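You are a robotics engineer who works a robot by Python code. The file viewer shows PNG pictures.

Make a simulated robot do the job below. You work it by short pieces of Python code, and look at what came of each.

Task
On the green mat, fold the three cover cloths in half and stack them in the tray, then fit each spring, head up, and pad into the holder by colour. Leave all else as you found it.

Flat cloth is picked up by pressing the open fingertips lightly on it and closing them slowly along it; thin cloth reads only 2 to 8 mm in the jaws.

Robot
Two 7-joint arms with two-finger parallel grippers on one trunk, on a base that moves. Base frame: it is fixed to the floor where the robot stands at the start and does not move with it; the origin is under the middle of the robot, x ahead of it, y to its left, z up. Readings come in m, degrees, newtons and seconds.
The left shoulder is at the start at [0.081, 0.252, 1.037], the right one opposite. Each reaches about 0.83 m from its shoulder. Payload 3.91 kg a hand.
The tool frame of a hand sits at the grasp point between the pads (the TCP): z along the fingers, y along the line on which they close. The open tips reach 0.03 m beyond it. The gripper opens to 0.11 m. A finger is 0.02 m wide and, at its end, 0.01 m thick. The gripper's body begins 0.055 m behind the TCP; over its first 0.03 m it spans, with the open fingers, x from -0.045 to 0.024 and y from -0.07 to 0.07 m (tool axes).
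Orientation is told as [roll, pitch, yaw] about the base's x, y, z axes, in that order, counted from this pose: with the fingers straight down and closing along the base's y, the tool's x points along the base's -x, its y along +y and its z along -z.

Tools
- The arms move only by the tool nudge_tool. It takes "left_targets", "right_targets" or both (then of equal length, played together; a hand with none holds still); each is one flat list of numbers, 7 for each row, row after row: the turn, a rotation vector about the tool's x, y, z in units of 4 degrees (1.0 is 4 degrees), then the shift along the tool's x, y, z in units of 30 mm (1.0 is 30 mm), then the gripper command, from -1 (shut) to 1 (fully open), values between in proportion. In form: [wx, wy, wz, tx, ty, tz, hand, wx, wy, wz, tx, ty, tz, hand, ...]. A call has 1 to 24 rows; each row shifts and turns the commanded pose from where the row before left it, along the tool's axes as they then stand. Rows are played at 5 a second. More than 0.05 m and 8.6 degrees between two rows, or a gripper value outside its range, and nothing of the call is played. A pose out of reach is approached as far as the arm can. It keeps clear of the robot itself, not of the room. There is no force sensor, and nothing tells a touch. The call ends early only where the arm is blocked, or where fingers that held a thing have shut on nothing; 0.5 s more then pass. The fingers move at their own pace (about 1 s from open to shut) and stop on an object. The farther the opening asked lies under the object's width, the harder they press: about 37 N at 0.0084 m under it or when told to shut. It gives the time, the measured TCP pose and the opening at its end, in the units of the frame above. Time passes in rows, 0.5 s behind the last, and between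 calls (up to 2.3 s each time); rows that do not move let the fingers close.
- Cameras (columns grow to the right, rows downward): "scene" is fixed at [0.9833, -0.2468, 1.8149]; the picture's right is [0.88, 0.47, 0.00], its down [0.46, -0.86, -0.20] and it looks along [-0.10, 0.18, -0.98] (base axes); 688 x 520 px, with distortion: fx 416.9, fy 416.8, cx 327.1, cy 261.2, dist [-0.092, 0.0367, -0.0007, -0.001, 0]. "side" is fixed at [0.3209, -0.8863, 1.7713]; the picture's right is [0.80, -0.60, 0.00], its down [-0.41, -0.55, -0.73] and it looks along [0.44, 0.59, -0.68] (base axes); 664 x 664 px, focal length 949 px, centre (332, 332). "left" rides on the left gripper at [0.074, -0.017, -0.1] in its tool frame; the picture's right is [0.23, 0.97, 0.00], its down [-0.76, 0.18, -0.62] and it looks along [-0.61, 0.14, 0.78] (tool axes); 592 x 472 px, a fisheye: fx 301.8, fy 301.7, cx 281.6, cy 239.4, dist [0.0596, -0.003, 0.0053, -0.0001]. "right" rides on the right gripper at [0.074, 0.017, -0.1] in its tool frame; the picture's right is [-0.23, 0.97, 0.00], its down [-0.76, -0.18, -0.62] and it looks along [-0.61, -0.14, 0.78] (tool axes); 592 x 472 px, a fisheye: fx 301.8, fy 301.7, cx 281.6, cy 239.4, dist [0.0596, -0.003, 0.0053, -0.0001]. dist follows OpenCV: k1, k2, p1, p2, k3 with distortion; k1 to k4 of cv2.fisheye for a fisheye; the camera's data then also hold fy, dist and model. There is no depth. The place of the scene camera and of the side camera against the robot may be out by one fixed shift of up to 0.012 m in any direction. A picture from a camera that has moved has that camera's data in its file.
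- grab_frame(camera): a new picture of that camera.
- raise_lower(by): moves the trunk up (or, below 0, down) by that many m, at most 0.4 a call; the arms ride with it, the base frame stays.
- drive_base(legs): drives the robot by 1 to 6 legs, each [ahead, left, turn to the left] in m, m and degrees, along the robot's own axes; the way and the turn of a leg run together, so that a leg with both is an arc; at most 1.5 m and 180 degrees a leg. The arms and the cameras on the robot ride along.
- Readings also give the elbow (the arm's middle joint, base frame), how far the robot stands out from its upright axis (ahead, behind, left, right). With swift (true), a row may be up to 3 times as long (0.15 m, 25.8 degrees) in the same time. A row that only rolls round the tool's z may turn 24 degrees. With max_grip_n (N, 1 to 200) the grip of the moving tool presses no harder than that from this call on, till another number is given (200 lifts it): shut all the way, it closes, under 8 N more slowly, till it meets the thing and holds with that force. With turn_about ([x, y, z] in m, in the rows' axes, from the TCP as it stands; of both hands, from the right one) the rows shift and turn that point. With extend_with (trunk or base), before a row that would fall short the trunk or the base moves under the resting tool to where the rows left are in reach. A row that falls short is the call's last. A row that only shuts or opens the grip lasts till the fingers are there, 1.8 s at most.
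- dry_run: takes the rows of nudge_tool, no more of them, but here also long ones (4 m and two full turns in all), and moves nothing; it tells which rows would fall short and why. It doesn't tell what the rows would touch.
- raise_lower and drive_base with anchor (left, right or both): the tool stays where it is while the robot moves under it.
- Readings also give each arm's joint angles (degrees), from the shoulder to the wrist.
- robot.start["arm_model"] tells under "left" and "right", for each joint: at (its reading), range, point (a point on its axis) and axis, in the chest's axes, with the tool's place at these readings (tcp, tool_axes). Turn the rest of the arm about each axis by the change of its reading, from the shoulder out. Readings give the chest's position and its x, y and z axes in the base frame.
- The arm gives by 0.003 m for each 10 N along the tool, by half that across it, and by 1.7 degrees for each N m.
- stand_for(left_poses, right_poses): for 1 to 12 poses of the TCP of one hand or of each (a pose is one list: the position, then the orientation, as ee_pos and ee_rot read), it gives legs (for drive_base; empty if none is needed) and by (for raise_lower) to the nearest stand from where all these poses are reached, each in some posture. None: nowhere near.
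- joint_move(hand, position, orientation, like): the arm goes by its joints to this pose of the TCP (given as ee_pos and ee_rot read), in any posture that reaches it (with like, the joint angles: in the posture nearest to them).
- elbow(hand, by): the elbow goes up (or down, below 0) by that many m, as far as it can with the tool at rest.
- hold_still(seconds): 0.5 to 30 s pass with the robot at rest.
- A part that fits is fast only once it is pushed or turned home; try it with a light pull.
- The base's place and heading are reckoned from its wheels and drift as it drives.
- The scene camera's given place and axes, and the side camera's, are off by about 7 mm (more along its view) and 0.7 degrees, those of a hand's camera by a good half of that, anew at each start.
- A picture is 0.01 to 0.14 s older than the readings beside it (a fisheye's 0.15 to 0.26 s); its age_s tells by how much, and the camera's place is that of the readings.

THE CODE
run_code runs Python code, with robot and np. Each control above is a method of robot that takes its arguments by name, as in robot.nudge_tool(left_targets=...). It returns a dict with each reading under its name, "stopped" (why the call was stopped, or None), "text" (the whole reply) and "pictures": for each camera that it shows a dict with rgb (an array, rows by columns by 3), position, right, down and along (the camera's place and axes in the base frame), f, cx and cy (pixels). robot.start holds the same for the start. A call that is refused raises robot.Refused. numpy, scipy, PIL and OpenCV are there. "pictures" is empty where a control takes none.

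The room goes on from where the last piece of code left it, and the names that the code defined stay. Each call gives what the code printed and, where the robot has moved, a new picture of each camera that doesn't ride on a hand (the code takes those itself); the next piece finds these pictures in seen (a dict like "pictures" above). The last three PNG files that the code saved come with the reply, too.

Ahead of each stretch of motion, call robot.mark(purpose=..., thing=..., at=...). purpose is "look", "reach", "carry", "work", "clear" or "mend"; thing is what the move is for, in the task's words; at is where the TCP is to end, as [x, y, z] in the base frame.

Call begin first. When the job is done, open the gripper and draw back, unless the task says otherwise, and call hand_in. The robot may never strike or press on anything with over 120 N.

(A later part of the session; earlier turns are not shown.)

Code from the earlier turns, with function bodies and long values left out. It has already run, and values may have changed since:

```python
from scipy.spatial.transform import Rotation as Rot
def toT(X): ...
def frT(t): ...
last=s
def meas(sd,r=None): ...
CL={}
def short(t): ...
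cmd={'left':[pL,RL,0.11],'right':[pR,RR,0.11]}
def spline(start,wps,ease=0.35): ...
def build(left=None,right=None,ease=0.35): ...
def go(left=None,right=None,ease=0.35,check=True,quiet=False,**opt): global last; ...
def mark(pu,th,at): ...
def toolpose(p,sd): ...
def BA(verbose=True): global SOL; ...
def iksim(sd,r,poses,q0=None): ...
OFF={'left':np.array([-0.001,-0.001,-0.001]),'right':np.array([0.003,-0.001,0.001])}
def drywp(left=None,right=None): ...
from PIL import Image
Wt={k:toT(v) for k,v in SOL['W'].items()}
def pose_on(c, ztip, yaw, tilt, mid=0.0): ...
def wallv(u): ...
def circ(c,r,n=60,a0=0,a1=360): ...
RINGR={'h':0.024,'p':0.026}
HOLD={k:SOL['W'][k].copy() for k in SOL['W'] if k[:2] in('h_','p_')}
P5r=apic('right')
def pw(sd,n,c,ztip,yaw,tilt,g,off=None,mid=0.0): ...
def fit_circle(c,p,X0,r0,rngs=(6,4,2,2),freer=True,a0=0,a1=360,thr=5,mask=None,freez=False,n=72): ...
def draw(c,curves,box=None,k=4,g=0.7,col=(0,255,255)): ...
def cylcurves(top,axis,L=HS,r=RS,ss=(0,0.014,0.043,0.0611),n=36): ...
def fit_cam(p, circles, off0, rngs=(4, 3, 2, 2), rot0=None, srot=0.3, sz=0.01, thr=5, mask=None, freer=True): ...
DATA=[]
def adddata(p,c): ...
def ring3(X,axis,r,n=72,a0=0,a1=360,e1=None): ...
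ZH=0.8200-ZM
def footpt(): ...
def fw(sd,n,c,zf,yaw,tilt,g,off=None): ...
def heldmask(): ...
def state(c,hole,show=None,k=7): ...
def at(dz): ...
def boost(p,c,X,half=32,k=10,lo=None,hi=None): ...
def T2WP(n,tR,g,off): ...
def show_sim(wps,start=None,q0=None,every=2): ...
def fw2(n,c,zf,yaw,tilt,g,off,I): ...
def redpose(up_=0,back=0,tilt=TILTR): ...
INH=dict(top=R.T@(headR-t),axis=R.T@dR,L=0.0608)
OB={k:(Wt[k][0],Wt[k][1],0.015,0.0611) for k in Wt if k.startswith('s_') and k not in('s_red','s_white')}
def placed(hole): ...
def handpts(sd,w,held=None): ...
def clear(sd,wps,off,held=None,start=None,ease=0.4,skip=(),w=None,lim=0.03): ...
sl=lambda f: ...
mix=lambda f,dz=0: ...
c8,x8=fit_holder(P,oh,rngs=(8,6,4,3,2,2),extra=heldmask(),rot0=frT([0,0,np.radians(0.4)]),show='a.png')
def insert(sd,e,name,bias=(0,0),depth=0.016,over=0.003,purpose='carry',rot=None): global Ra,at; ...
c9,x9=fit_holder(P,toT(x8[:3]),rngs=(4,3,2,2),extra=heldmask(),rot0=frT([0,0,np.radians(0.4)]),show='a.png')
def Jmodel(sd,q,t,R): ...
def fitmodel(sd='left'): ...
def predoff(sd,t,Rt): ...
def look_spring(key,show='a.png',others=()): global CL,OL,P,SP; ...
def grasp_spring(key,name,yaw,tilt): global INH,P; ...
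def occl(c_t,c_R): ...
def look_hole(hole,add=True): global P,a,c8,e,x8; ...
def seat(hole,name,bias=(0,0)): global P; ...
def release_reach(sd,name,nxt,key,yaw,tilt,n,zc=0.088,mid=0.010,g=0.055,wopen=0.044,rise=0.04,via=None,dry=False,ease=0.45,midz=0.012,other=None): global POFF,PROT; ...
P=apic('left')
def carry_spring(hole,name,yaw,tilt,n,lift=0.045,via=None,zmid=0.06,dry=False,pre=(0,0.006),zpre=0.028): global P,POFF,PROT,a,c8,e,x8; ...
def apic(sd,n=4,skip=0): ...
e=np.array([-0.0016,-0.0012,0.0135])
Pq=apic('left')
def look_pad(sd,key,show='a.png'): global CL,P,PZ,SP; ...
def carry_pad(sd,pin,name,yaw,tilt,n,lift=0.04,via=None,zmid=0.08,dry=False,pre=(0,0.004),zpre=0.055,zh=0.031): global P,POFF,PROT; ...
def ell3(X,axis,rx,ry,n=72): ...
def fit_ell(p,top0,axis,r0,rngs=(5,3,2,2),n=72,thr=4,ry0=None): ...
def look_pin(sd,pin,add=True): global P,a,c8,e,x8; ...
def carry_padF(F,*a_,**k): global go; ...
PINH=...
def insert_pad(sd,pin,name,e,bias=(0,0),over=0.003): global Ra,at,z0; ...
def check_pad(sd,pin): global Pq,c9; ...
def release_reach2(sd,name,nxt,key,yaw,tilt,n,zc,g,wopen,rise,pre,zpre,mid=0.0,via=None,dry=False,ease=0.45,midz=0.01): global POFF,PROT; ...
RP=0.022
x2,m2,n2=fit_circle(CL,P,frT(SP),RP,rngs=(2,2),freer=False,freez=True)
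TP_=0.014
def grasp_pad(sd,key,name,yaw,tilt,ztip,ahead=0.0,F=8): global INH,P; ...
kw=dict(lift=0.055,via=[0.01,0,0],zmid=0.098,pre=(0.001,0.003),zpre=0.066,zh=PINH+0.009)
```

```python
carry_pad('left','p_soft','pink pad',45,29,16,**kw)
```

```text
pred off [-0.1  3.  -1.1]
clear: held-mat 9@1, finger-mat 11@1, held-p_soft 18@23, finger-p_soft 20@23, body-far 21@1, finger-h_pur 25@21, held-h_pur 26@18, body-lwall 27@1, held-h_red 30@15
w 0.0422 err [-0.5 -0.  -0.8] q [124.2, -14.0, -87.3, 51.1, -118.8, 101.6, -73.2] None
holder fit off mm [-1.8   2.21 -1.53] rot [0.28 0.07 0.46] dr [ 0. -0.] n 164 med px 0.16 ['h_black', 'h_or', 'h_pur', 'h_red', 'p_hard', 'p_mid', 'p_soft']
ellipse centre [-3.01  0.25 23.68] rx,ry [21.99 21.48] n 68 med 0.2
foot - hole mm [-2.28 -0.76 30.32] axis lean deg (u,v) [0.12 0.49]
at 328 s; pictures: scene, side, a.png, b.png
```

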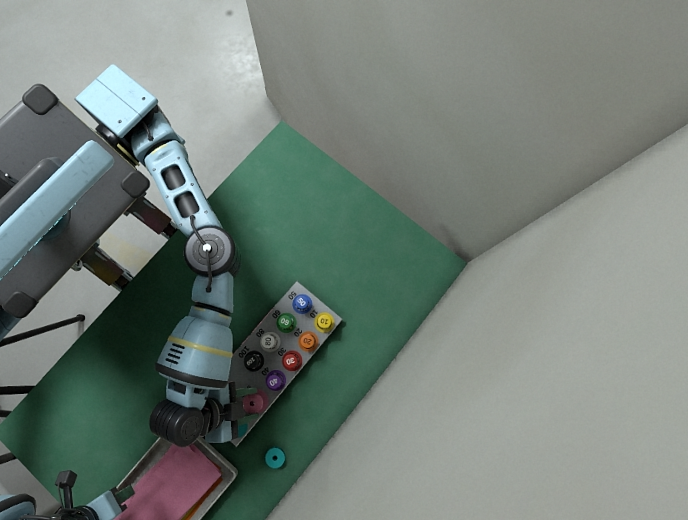

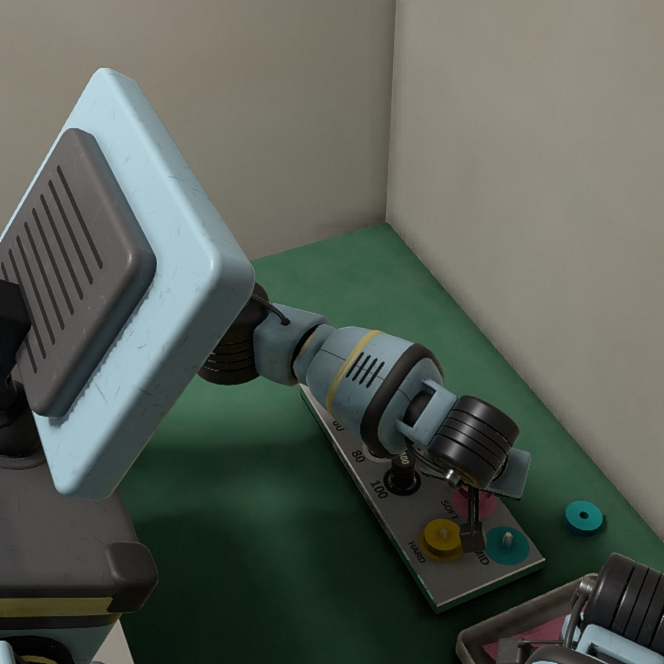

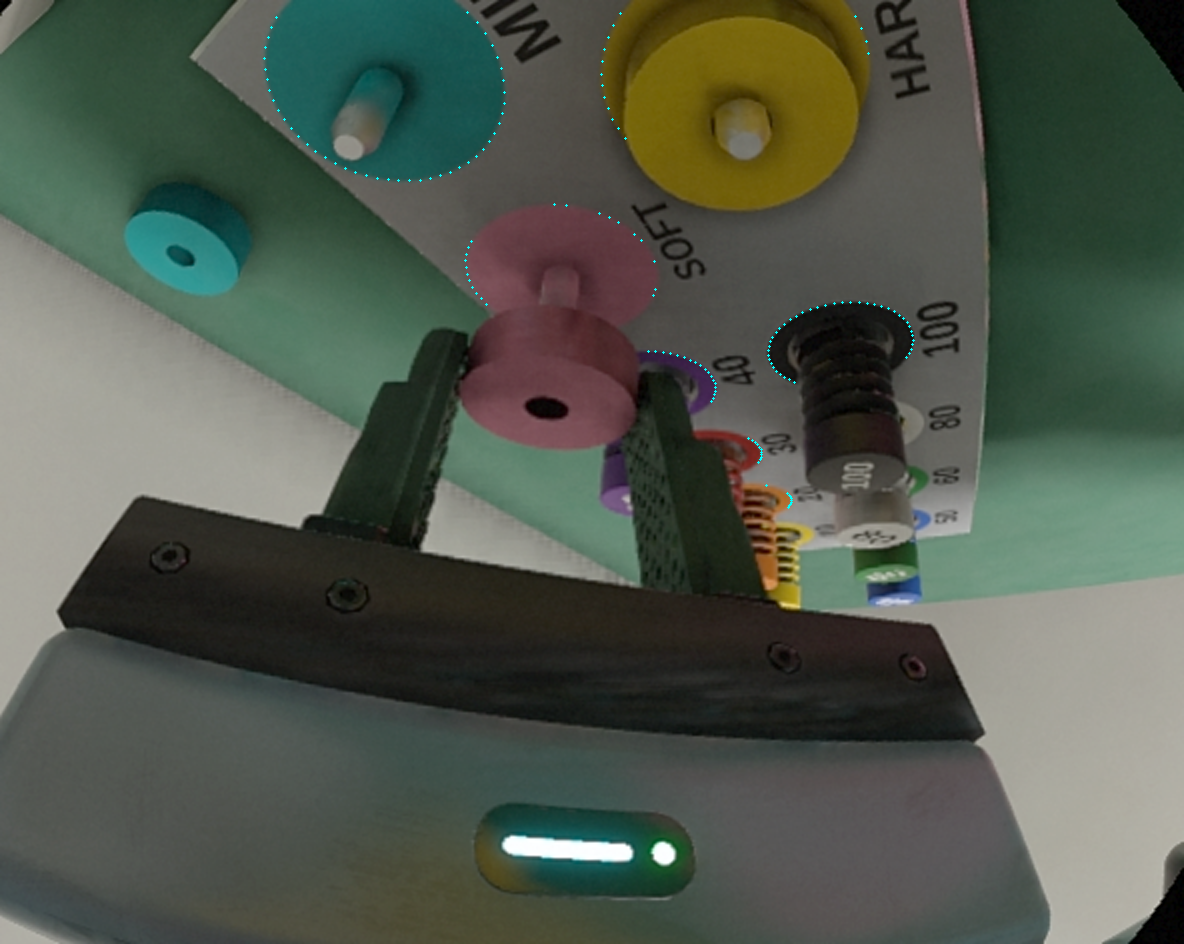

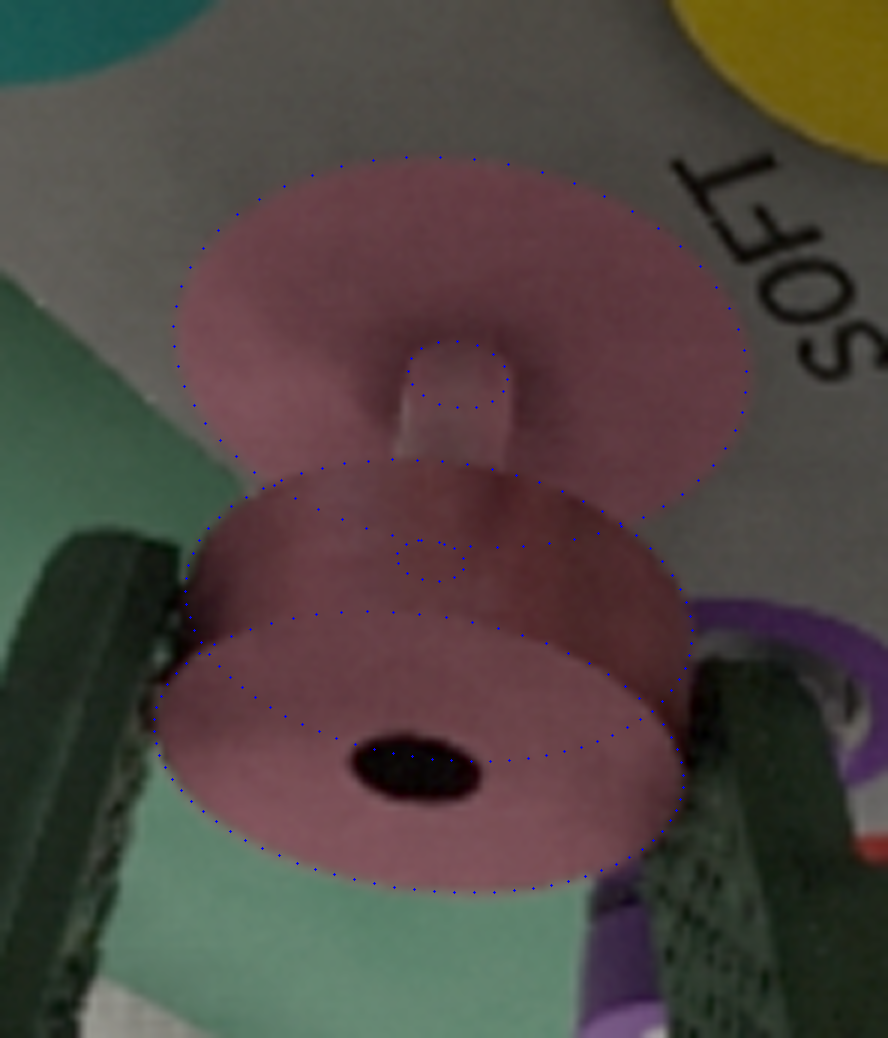

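```python
print('elbow',toT(last['left_elbow']).round(3))
insert_pad('left','p_soft','pink pad',e,over=0.0025)
```

```text
elbow [ 0.726 -0.039  1.04 ]
stopped None gap by readings mm 1.0 err mm [-1.1  0.3  3.5] w 0.0433
holder fit off mm [-1.55  2.24 -2.59] rot [0.41 0.2  0.41] dr [ 0.   -0.01] n 172 med px 0.13 ['h_black', 'h_blue', 'h_green', 'h_pur', 'h_white', 'p_hard', 'p_mid']
ellipse centre [-3.06  0.27 23.7 ] rx,ry [22.15 22.16] n 69 med 0.29
foot - hole mm [-0.11  0.22 -0.01] axis lean deg (u,v) [0.32 0.52]
at 329 s; pictures: scene, side, a.png, b.png
```

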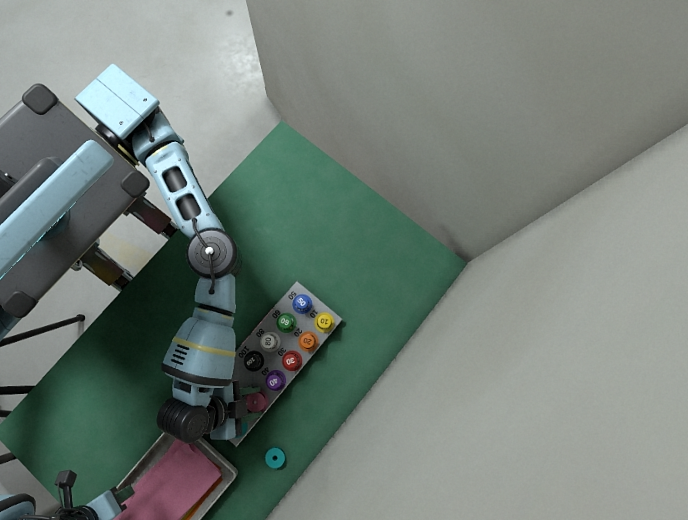

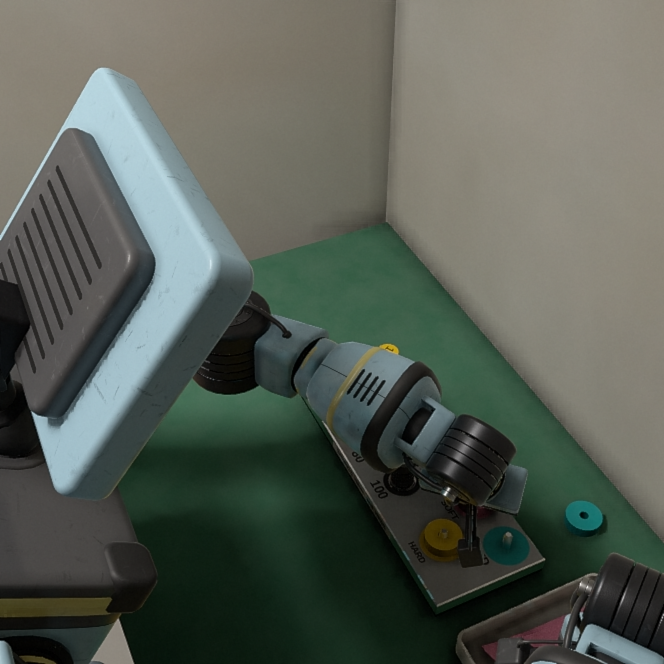

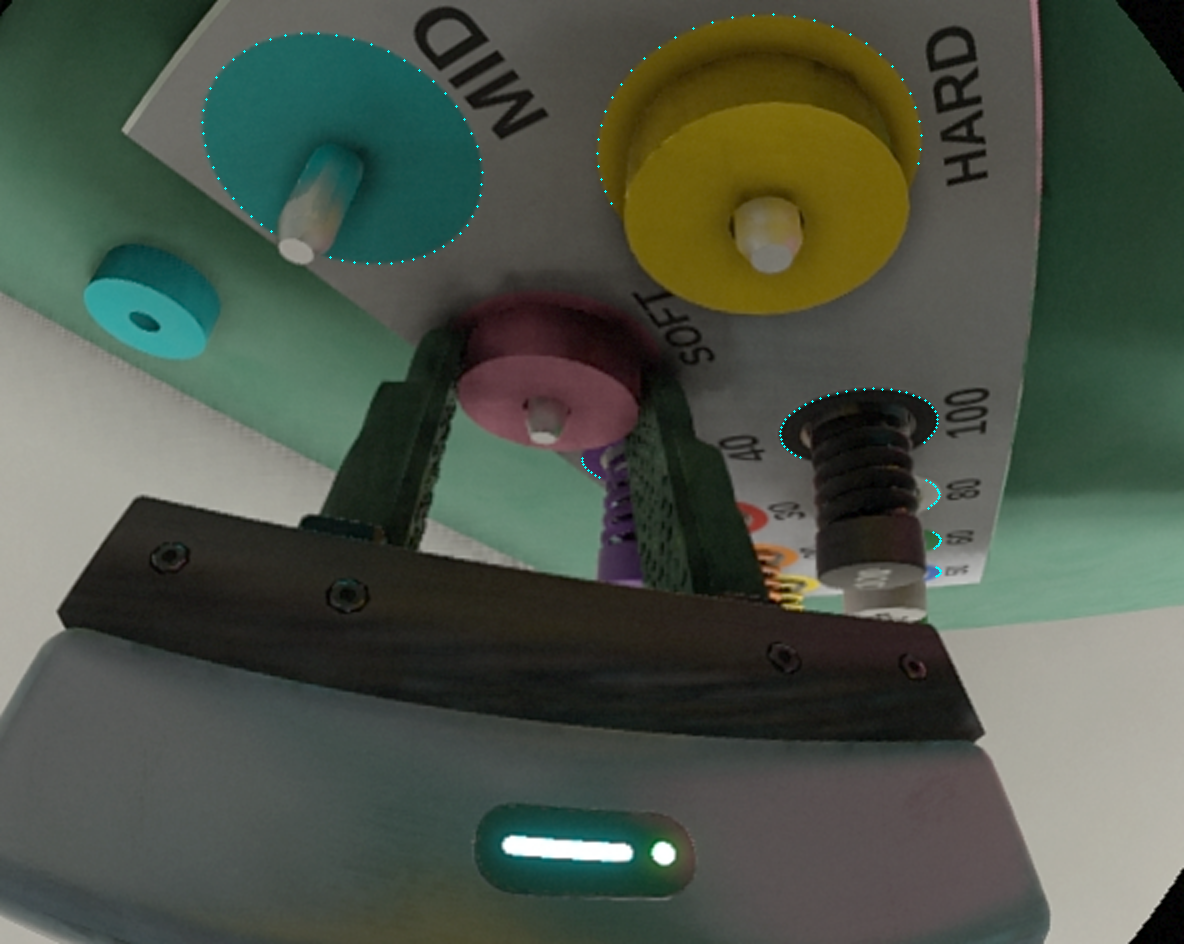

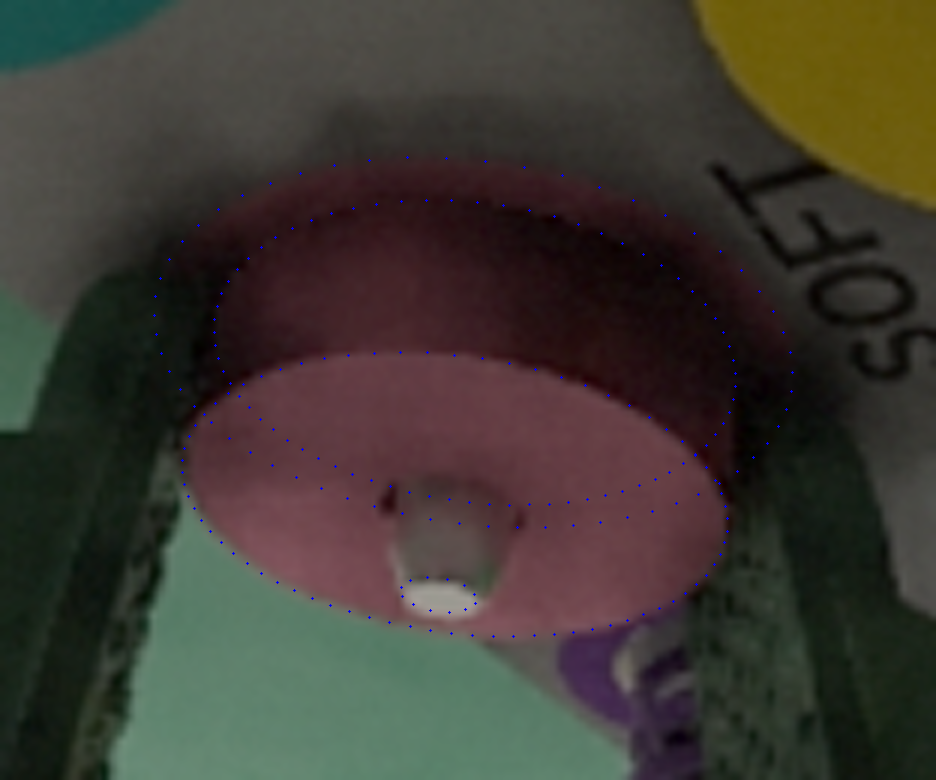

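```python
c9['rgb']=Pq['rgb']; x,m,n=fit_circle(c9,Pq,HOLD['p_hard']+[0,0,0.014],RP,rngs=(4,3,2,2),freer=False,freez=True); print('yellow pad top',((toT(x[:3])-Wt['p_hard'])*1000).round(2),m,n)
OB['on_soft']=(Wt['p_soft'][0],Wt['p_soft'][1],0.022,ZH+0.014)
P5r['q']=[137.5,37.7,-98.7,91.3,-79.1,89.5,-47.9]
cr,xr=fit_cam(P5r,[(HOLD['p_mid'],RINGR['p'],0,360,0),(SOL['W']['d_teal'],RP,0,360,1)],OFF['right'],rngs=(12,8,5,3,2),rot0=frT([0,0,np.radians(0.35)]),srot=0.15,freer=False,sz=0.004); adddata(P5r,cr)
Image.fromarray(draw(cr,[circ(HOLD['p_mid'],RINGR['p']),circ(SOL['W']['d_teal'],RP)],k=3,col=(255,0,0))).save('a.png')
YT,TT=-10,22
offR,rotR=predoff('right',*pose_on(Wt['d_teal'],0.036,YT,TT)); print('right off',(offR*1000).round(1),np.degrees(toT(rotR)).round(2))
Rc=cmd['left'][1]; pr=np.r_[cmd['left'][0][:2],meas('left')[0][2]-0.0003]; offL=toT(x8[:3])
LL=[(3,pr+[0,0,0.05],Rc,0.058),pw('left',7,(0.84,-0.08),0.115,40,15,0.07,offL),pw('left',9,(0.72,0.14),0.135,35,0,0.09,offL)]
pR,RR,_=cmd['right']; tr=offR+np.array([-0.0012,0.0005,0])
LR=[(4,pR,RR,0.05),pw('right',10,Wt['d_teal']+[-0.012,-0.014,0],0.072,YT,TT,0.068,tr),pw('right',3,Wt['d_teal'],0.037,YT,TT,0.068,tr),pw('right',2,Wt['d_teal'],0.036,YT,TT,0.068,tr)]
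clear('left',LL,offL,start=[pr,Rc,0.058],lim=0.03); clear('right',LR,offR,lim=0.04)
from scipy.spatial import cKDTree
pl=spline([pr,Rc,0.058],LL,0.4); prr=spline(cmd['right'],LR,0.4); ol=iksim('left',last,pl); orr=iksim('right',last,prr)
ds=[]
for (p1,R1,g1),(p2,R2,g2),a1,a2 in zip(pl,prr,ol,orr):
    A=np.concatenate(list(handpts('left',g1).values()))@R1.T+p1; B=np.concatenate(list(handpts('right',g2).values()))@R2.T+p2
    ds.append(round(cKDTree(A).query(B)[0].min(),3))
print(ds); print('R end q',orr[-1][0].round(0),orr[-1][1][[3,5]].round(3),'L end',ol[-1][0].round(0),ol[-1][1][[3,5]].round(3))
sv=cmd['left']; cmd['left']=[pr,Rc,0.058]; kw_,_=build(LL,LR,0.4); cmd['left']=sv; print(short(robot.dry_run(**kw_)['text']))
s=LR[-1]; clear('right',[pw('right',4,Wt['d_teal']+[0.002,0,0],0.006,YT,TT,0.058,offR)],offR,start=list(s[1:]),lim=0.05)
```

```text
yellow pad top [ 0.44  0.81 13.83] 0.14862189513971577 71
fit off mm [-8.57 11.84  3.63] rot [-0.   -0.   -4.26] dr [0. 0.] n 63 med px 0.13
right off [-6.7  4.7  3.4] [ 0.5  -0.27 -3.43]
clear: finger-on_soft 6@1, finger-holder 10@1, finger-p_soft 23@1, finger-h_pur 23@1, finger-h_black 25@5, finger-p_mid 26@1
clear: finger-d_teal 23@19, finger-tray 32@19, finger-mat 32@19
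[np.float64(0.088), np.float64(0.088), np.float64(0.09), np.float64(0.098), np.float64(0.112), np.float64(0.124), np.float64(0.138), np.float64(0.148), np.float64(0.156), np.float64(0.163), np.float64(0.173), np.float64(0.186), np.float64(0.209), np.float64(0.237), np.float64(0.267), np.float64(0.295), np.float64(0.321), np.float64(0.342), np.float64(0.356)]
R end q [ 127.   10.  -99.   50.  -99.   72. -127.] [[ 0.742 -0.459  1.052]
 [ 0.997 -0.287  1.034]] L end [114.  68. -55. 127. -77. 113. -84.] [[0.561 0.369 1.028]
 [0.722 0.138 1.154]]
OK
clear: finger-mat 2@4, finger-d_teal 6@4, finger-tray 28@3, cam-p_soft 37@4, cam-on_soft 40@4, cam-p_mid 41@4, body-tray 47@4, body-far 47@4
at 329 s; pictures: scene, side, a.png
```

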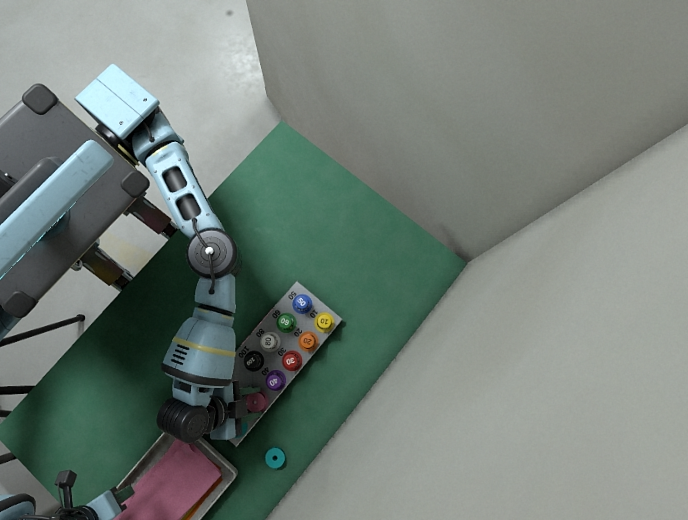

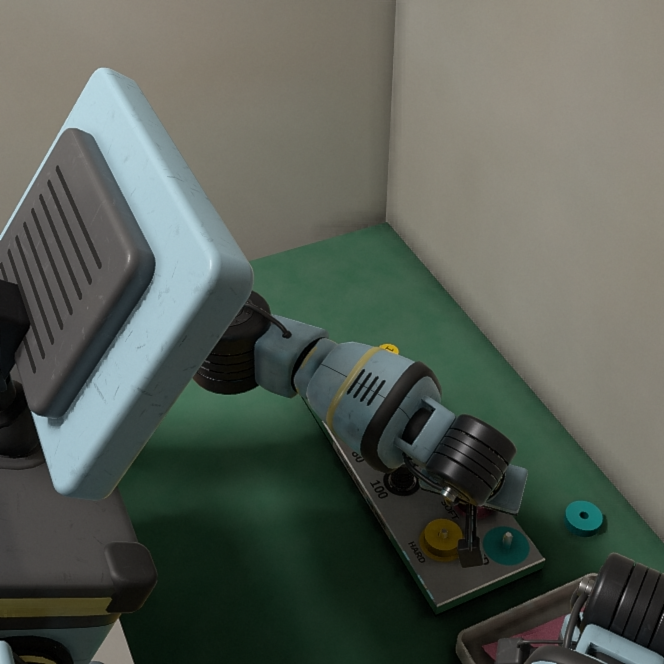

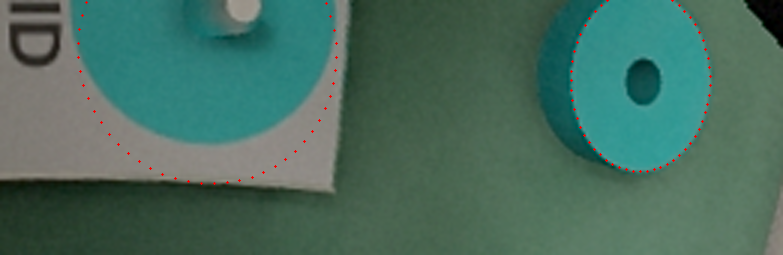

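```python
DATA.pop()
cr,xr=fit_cam(P5r,[(HOLD['p_mid'],RINGR['p'],0,360,0),(SOL['W']['d_teal'],RP,0,360,1)],np.array([-0.003,-0.001,0.002]),rngs=(5,4,3,2),rot0=frT([0,0,np.radians(0.35)]),srot=0.15,freer=False,sz=0.004)
Image.fromarray(draw(cr,[circ(HOLD['p_mid'],RINGR['p']),circ(SOL['W']['d_teal'],RP)],k=3,col=(255,0,0))).save('a.png')
```

```text
fit off mm [-0.89 -1.54  2.16] rot [-0.   -0.01 -0.04] dr [ 0. -0.] n 76 med px 0.07
at 329 s; pictures: a.png
```

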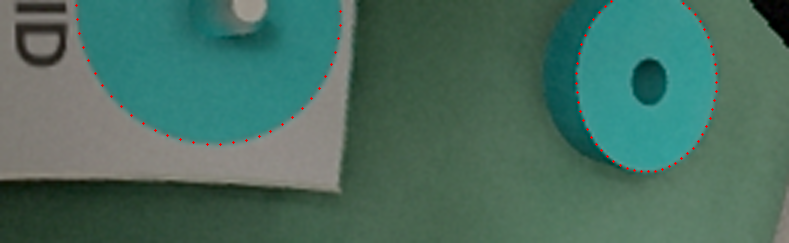

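```python
adddata(P5r,cr)
offR,rotR=predoff('right',*pose_on(Wt['d_teal'],0.036,YT,TT)); print('right off',(offR*1000).round(1),np.degrees(toT(rotR)).round(2))
LL=[(3,pr+[0,0,0.054],Rc,0.058),pw('left',7,(0.85,-0.08),0.112,40,20,0.07,offL),pw('left',9,(0.76,0.15),0.12,35,10,0.09,offL)]
tr=offR+np.array([-0.0012,-0.0005,0])
LR=[(4,pR,RR,0.05),pw('right',10,Wt['d_teal']+[-0.012,-0.014,0],0.072,YT,TT,0.068,tr),pw('right',3,Wt['d_teal'],0.037,YT,TT,0.068,tr),pw('right',2,Wt['d_teal'],0.036,YT,TT,0.068,tr)]
clear('left',LL,offL,start=[pr,Rc,0.058],lim=0.03); clear('right',LR,offR,lim=0.04)
sv=cmd['left']; cmd['left']=[pr,Rc,0.058]; kw_,_=build(LL,LR,0.4); cmd['left']=sv; assert short(robot.dry_run(**kw_)['text'])=='OK'
mark('clear','pink pad',LL[0][1]); go(left=[(1,pr,Rc,0.0),(1,pr,Rc,0.058)],ease=1,quiet=True)
mark('reach','teal pad',LR[-1][1]); r=go(left=LL,right=LR,ease=0.4)
POFF,PROT=offR,rotR
look_pad('right','d_teal')
x2,m2,n2=fit_circle(CL,P,frT(SP),RP,rngs=(2,2),freer=False,freez=True); print('free z',((toT(x2[:3])-Wt['d_teal'])*1000).round(2),m2)
Image.fromarray(draw(CL,cylcurves(x2[:3],[0,0,-1],r=RP,ss=(0,TP_),n=48),k=7,col=(255,0,0))).save('b.png')
```

```text
right off [-0.8 -1.7  2.2] [ 0.   -0.05 -0.08]
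clear: finger-on_soft 6@1, finger-holder 11@1, finger-p_soft 23@1, finger-h_pur 23@1, finger-p_mid 27@1, finger-h_black 27@5
clear: finger-d_teal 23@19, finger-mat 32@19, finger-tray 33@19
t 334.9 stopped None base [0.281, -0.2421, -12.2] chest [0.3478, -0.2589, 1.0478]
  left T [0.7555 0.1448 0.9484] rot [-0.1, -10.1, 23.4] err mm [-2.  -0.  -0.4] deg 0.36 w 0.0905 elb [0.552 0.371 1.074] q [138.0, 69.4, -86.5, 127.6, -85.9, 100.7, -86.7]
  right T [ 1.0612 -0.2908  0.86  ] rot [-0.1, -21.9, -21.8] err mm [-0.2  1.5  0.7] deg 0.18 w 0.068 elb [ 0.742 -0.46   1.053] q [127.2, 9.6, -98.1, 51.9, -100.5, 73.1, -125.2]
d_teal shift mm [3.8 4.6 0. ] med 0.1 n 72 | free r 0.02228 0.1 | hole [3.7 4.6 0. ] 0.00563 0.1
free z [2.33 5.04 1.49] 0.09617196361885502
at 335 s; pictures: scene, side, a.png, b.png
```

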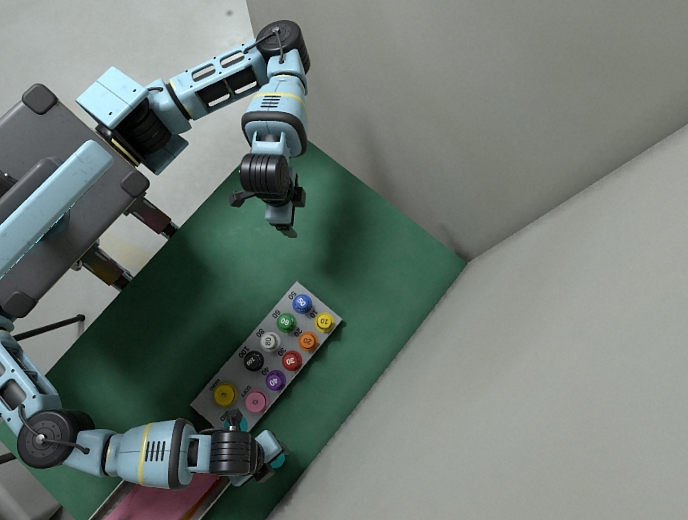

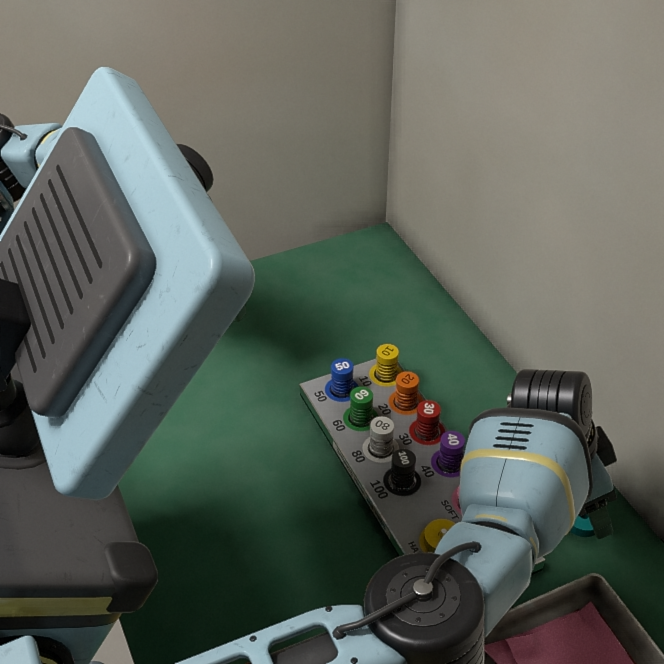

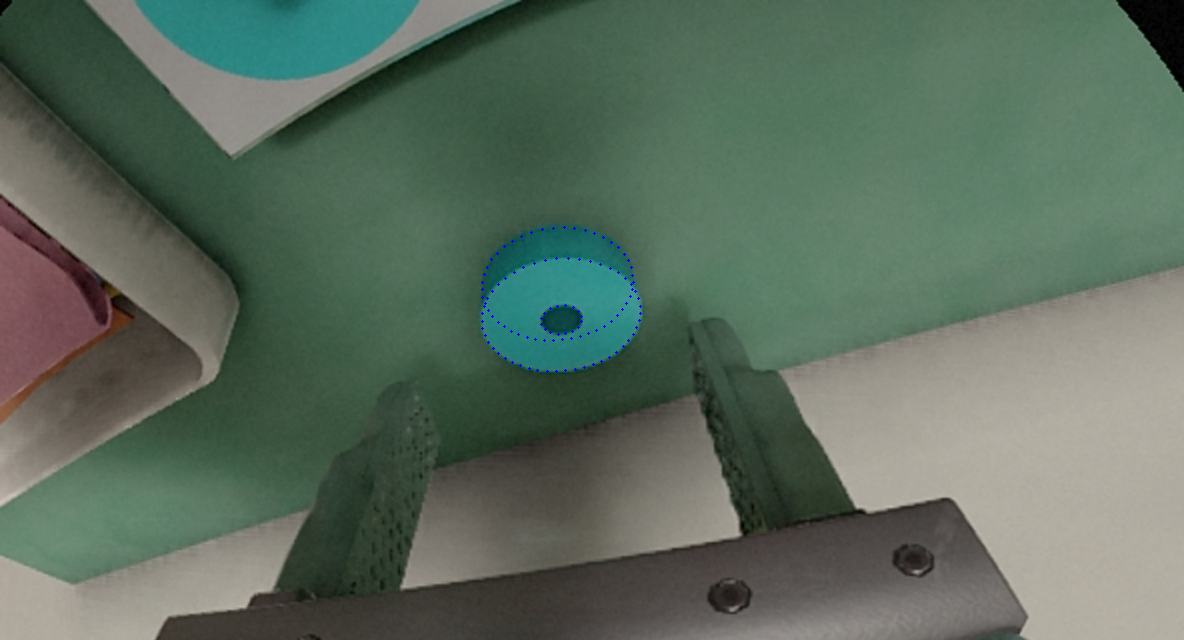

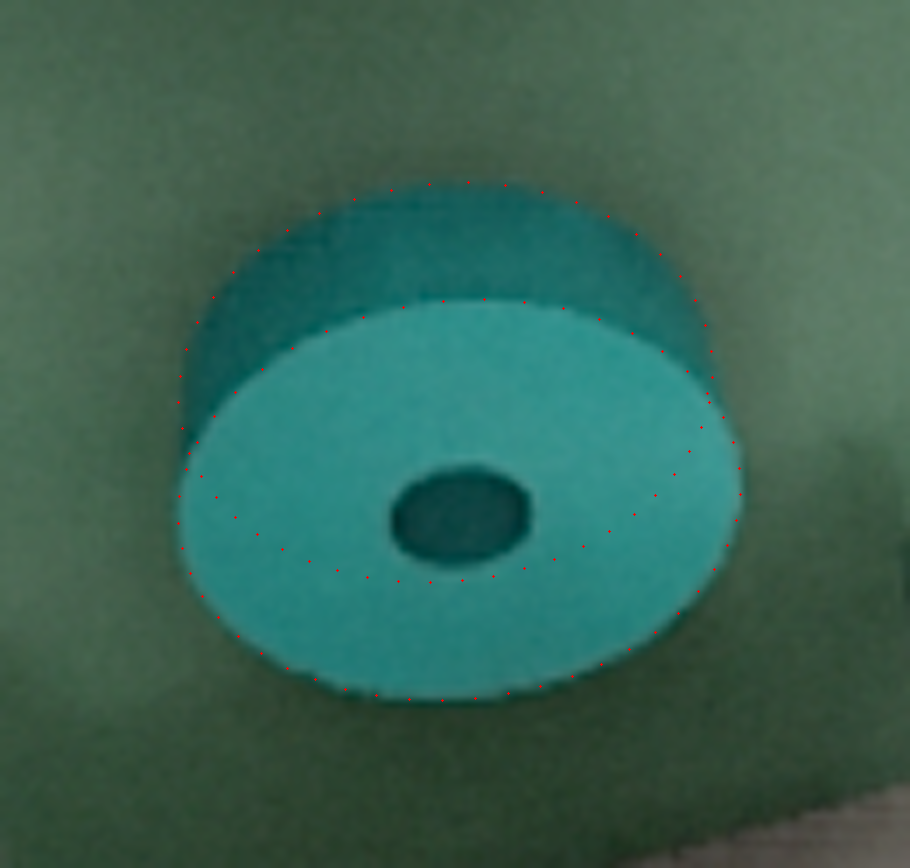

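```python
cr,xr=fit_cam(P,[(HOLD['p_mid'],RINGR['p'],0,360,0),(SOL['W']['d_teal'],RP,0,360,1)],offR-np.array([0.0023,0.005,0.0015]),rngs=(6,4,3,2),rot0=frT([0,0,np.radians(0.2)]),srot=0.25,freer=False,sz=0.004)
Image.fromarray(draw(cr,[circ(HOLD['p_mid'],RINGR['p']),circ(SOL['W']['d_teal'],RP)],box=(30,0,360,220),k=3,col=(255,0,0))).save('a.png')
x2,m2,n2=fit_circle(cr,P,SOL['W']['d_teal'],RP,rngs=(2,2),freer=False,freez=True); print('free z',((toT(x2[:3])-Wt['d_teal'])*1000).round(2),m2)
```

```text
fit off mm [-3.11 -6.61  0.79] rot [-0.04 -0.01 -0.36] dr [-0. -0.] n 81 med px 0.09
free z [-0.02  0.01  0.02] 0.10288189448112231
at 335 s; pictures: a.png
```

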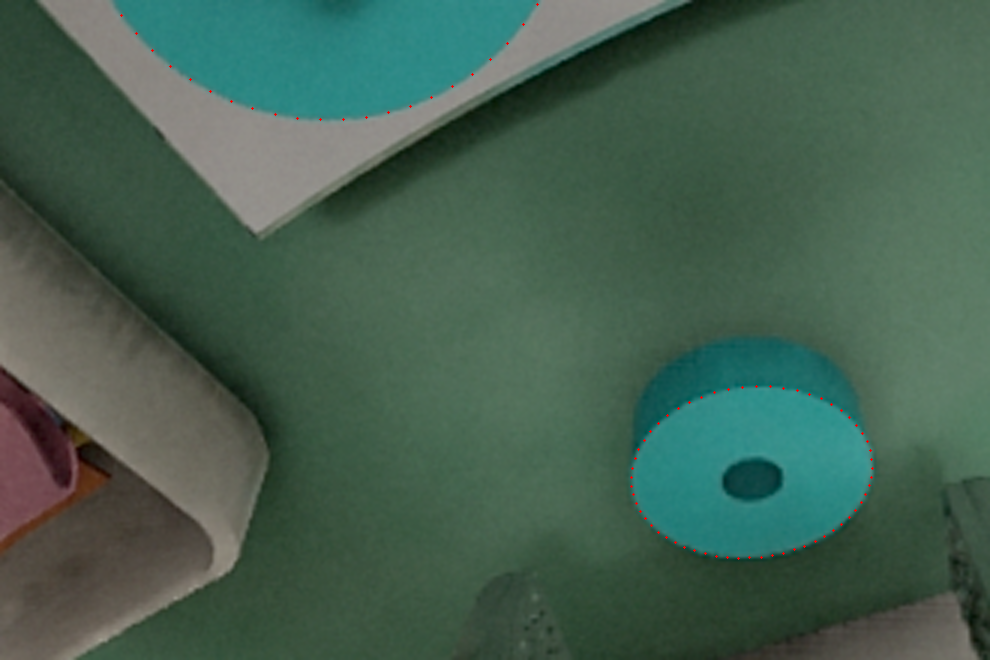

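```python
adddata(P,cr); POFF=toT(xr[:3]).copy(); PROT=xr[3:6].copy(); SP=Wt['d_teal'].copy()
grasp_pad('right','d_teal','teal pad',YT,TT,0.0058,ahead=0.0015,F=8)
for yaw in(-30,-40,-50):
    s=fw('right',1,Wt['p_mid'],ZH+0.03,yaw,TT,0.056,POFF); clear('right',[fw('right',4,Wt['p_mid'],ZH,yaw,TT,0.056,POFF)],POFF,start=list(s[1:]),lim=0.04,skip=('p_mid',))
kw=dict(lift=0.04,zmid=0.06,pre=(0.004,0.0),zpre=0.04,zh=PINH+0.009)
carry_pad('right','p_mid','teal pad',-40,TT,7,dry=True,**kw)
```

```text
grip 0.042 None err [0.  1.4 0.7]
expected [-1.28 -0.18 23.77]
ellipse centre [-1.23 -0.21 23.75] rx,ry [22.06 21.44] n 71 med 0.17
ellipse centre [-1.33 -0.18 23.79] rx,ry [5.47 5.43] n 36 med 0.11
clear: finger-holder 4@4, finger-on_soft 8@4, finger-p_soft 19@4, finger-mat 26@4, finger-tray 35@4
clear: finger-holder 4@4, finger-on_soft 12@4, finger-p_soft 24@4, finger-mat 26@4, finger-on_hard 37@4, finger-tray 38@4
clear: finger-holder 4@4, finger-on_soft 18@4, finger-mat 26@4, finger-p_soft 31@4, finger-on_hard 32@4, cam-h_black 34@4
pred off [-2.1 -3.5  1. ]
clear: held-mat 4@1, finger-mat 8@1, held-p_mid 16@8, finger-p_mid 21@14
q [ 133.   17. -100.   82. -101.   90.  -76.] elb [ 0.733 -0.502  1.087] wr [ 0.897 -0.242  1.062]
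OK
at 337 s; pictures: scene, side, b.png
```

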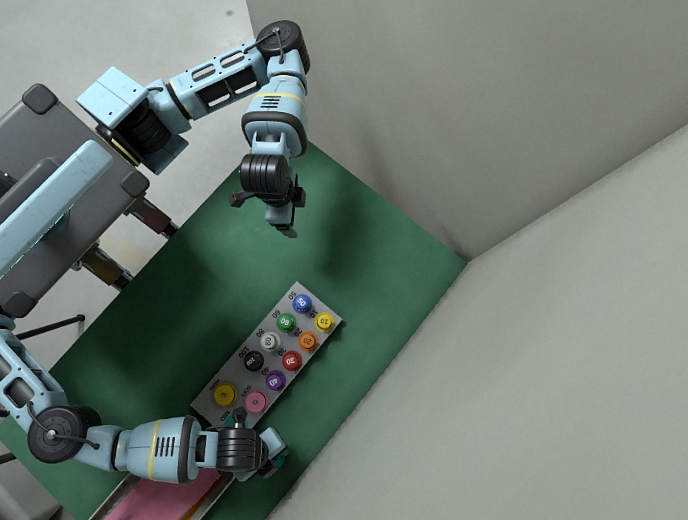

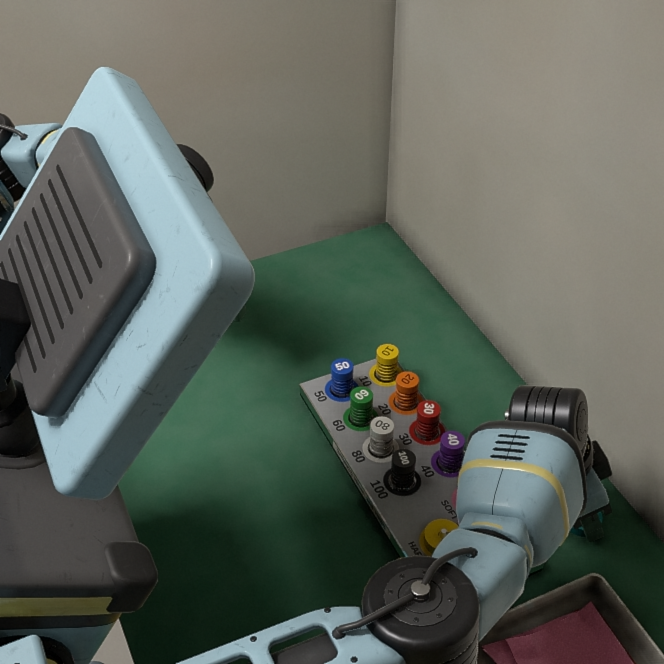

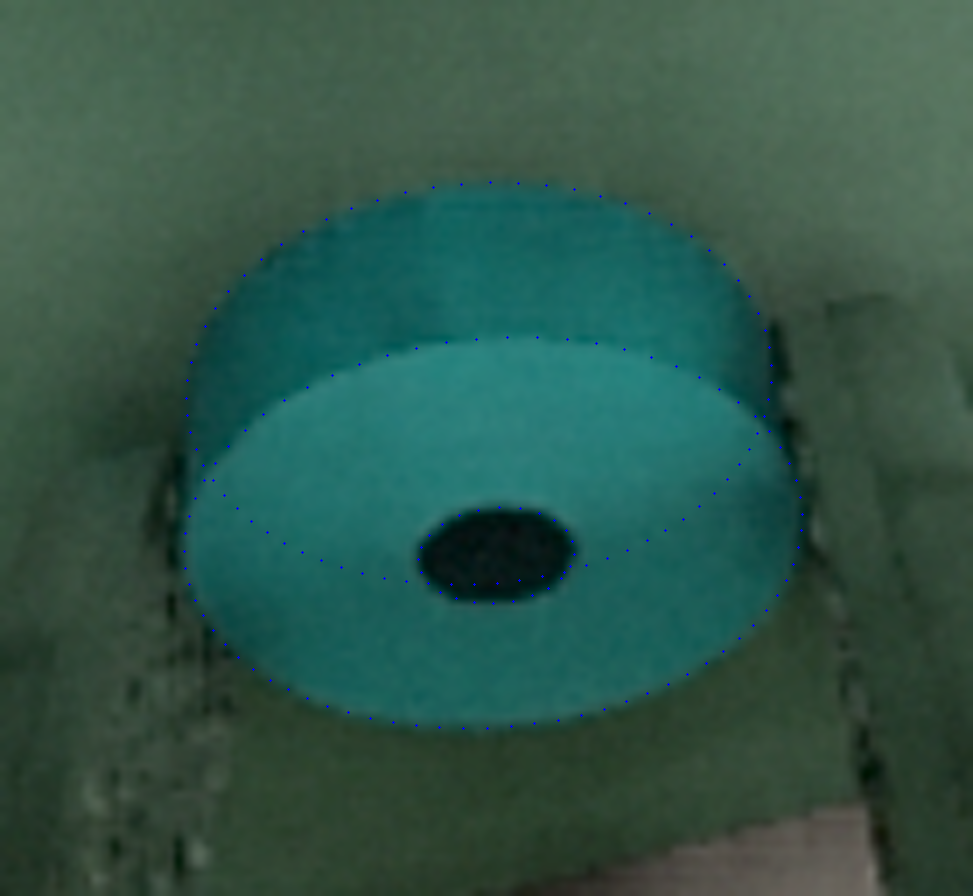

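```python
carry_pad('right','p_mid','teal pad',-45,TT,8,**kw)
```

```text
pred off [-2.  -3.3  1. ]
clear: held-mat 4@1, finger-mat 8@1, held-p_mid 16@9, finger-p_mid 21@15
w 0.0418 err [-0.3  1.1  0.6] q [133.8, 15.4, -100.9, 79.5, -99.9, 90.9, -71.5] None
holder fit off mm [-0.89 -3.57  1.75] rot [-0.04  0.05 -0.26] dr [ 0. -0.] n 66 med px 0.17 ['p_hard', 'p_mid', 'p_soft']
ellipse centre [-1.06 -0.37 23.69] rx,ry [21.7  21.89] n 63 med 0.4
foot - hole mm [ 1.11  1.15 33.14] axis lean deg (u,v) [ 0.08 -0.24]
at 340 s; pictures: scene, side, a.png, b.png
```

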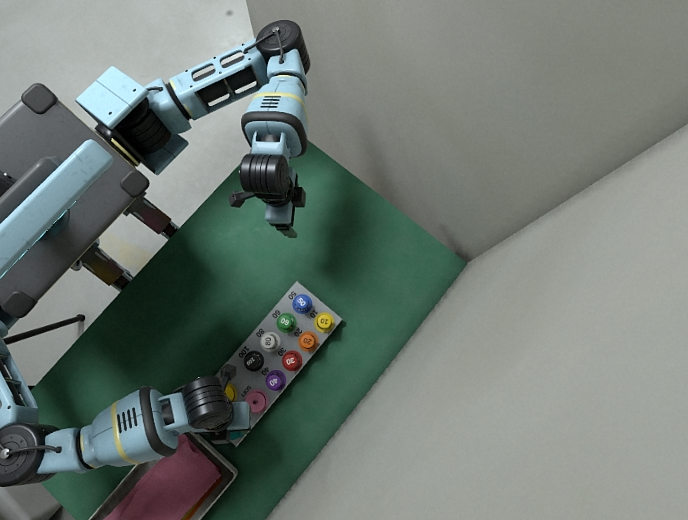

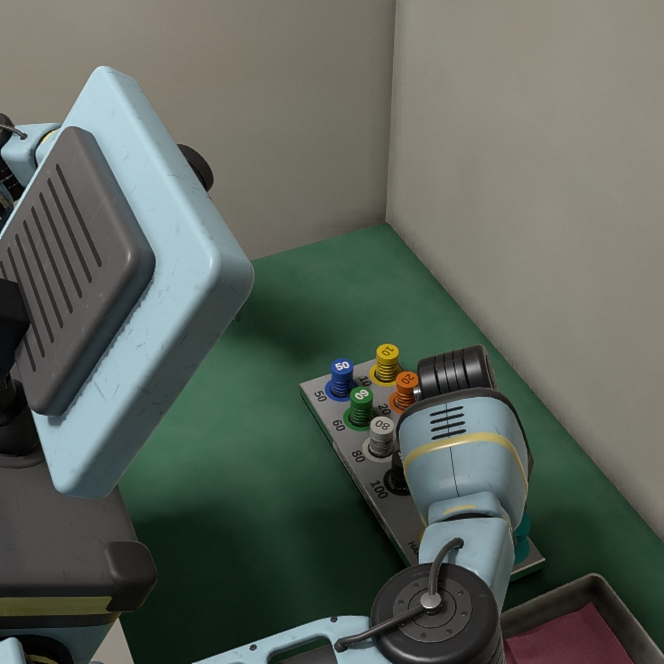

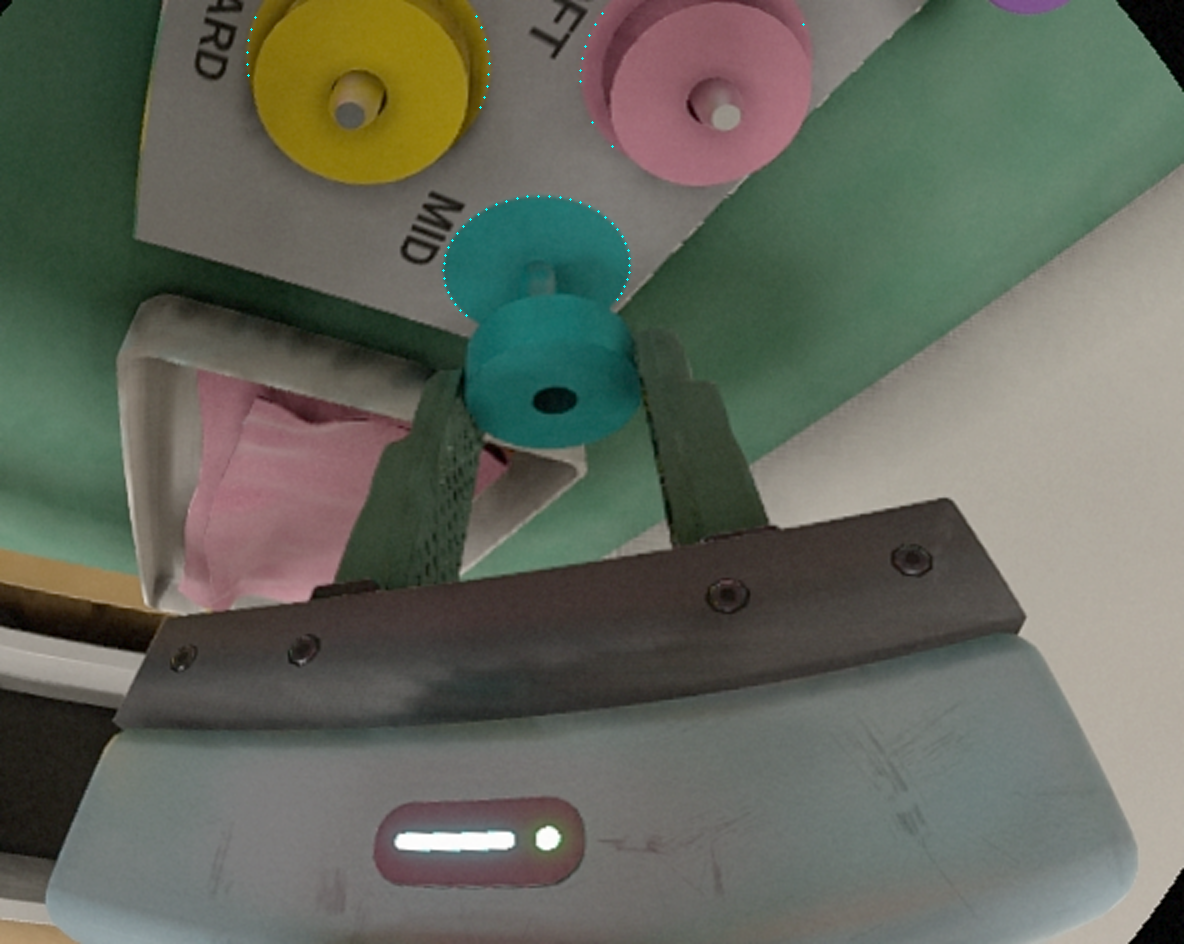

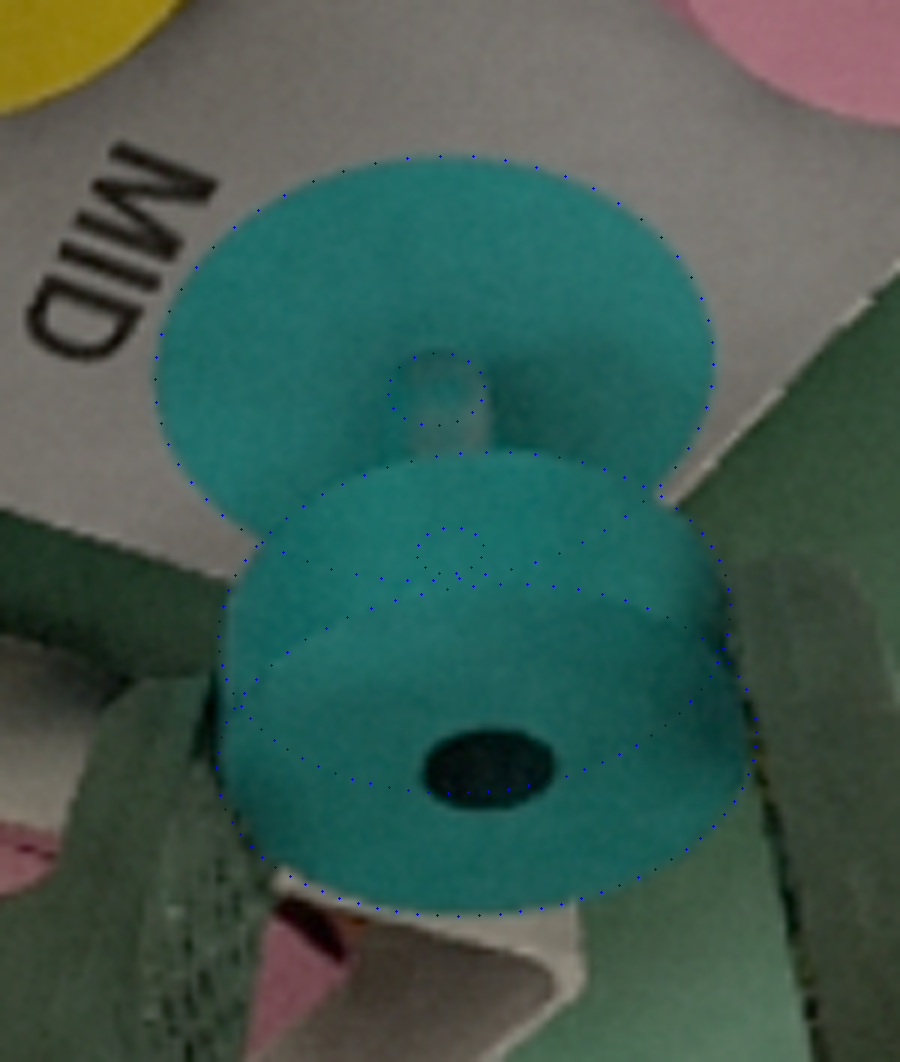

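```python
INH['top']=np.array([-0.0012,-0.00025,0.02374])
insert_pad('right','p_mid','teal pad',np.array([0.0012,0.00115,0.0328]),over=0.003)
```

```text
stopped None gap by readings mm 0.7 err mm [-0.4  0.6  3.7] w 0.0426
holder fit off mm [-0.23 -3.62  0.39] rot [-0.28  1.13 -0.43] dr [0. 0.] n 84 med px 0.25 ['h_pur', 'p_hard', 'p_mid', 'p_soft']
ellipse centre [-1.26 -0.37 23.76] rx,ry [22.01 22.06] n 71 med 0.17
foot - hole mm [ 0.23 -0.94 -0.51] axis lean deg (u,v) [-0.86 -0.55]
at 342 s; pictures: scene, side, a.png, b.png
```

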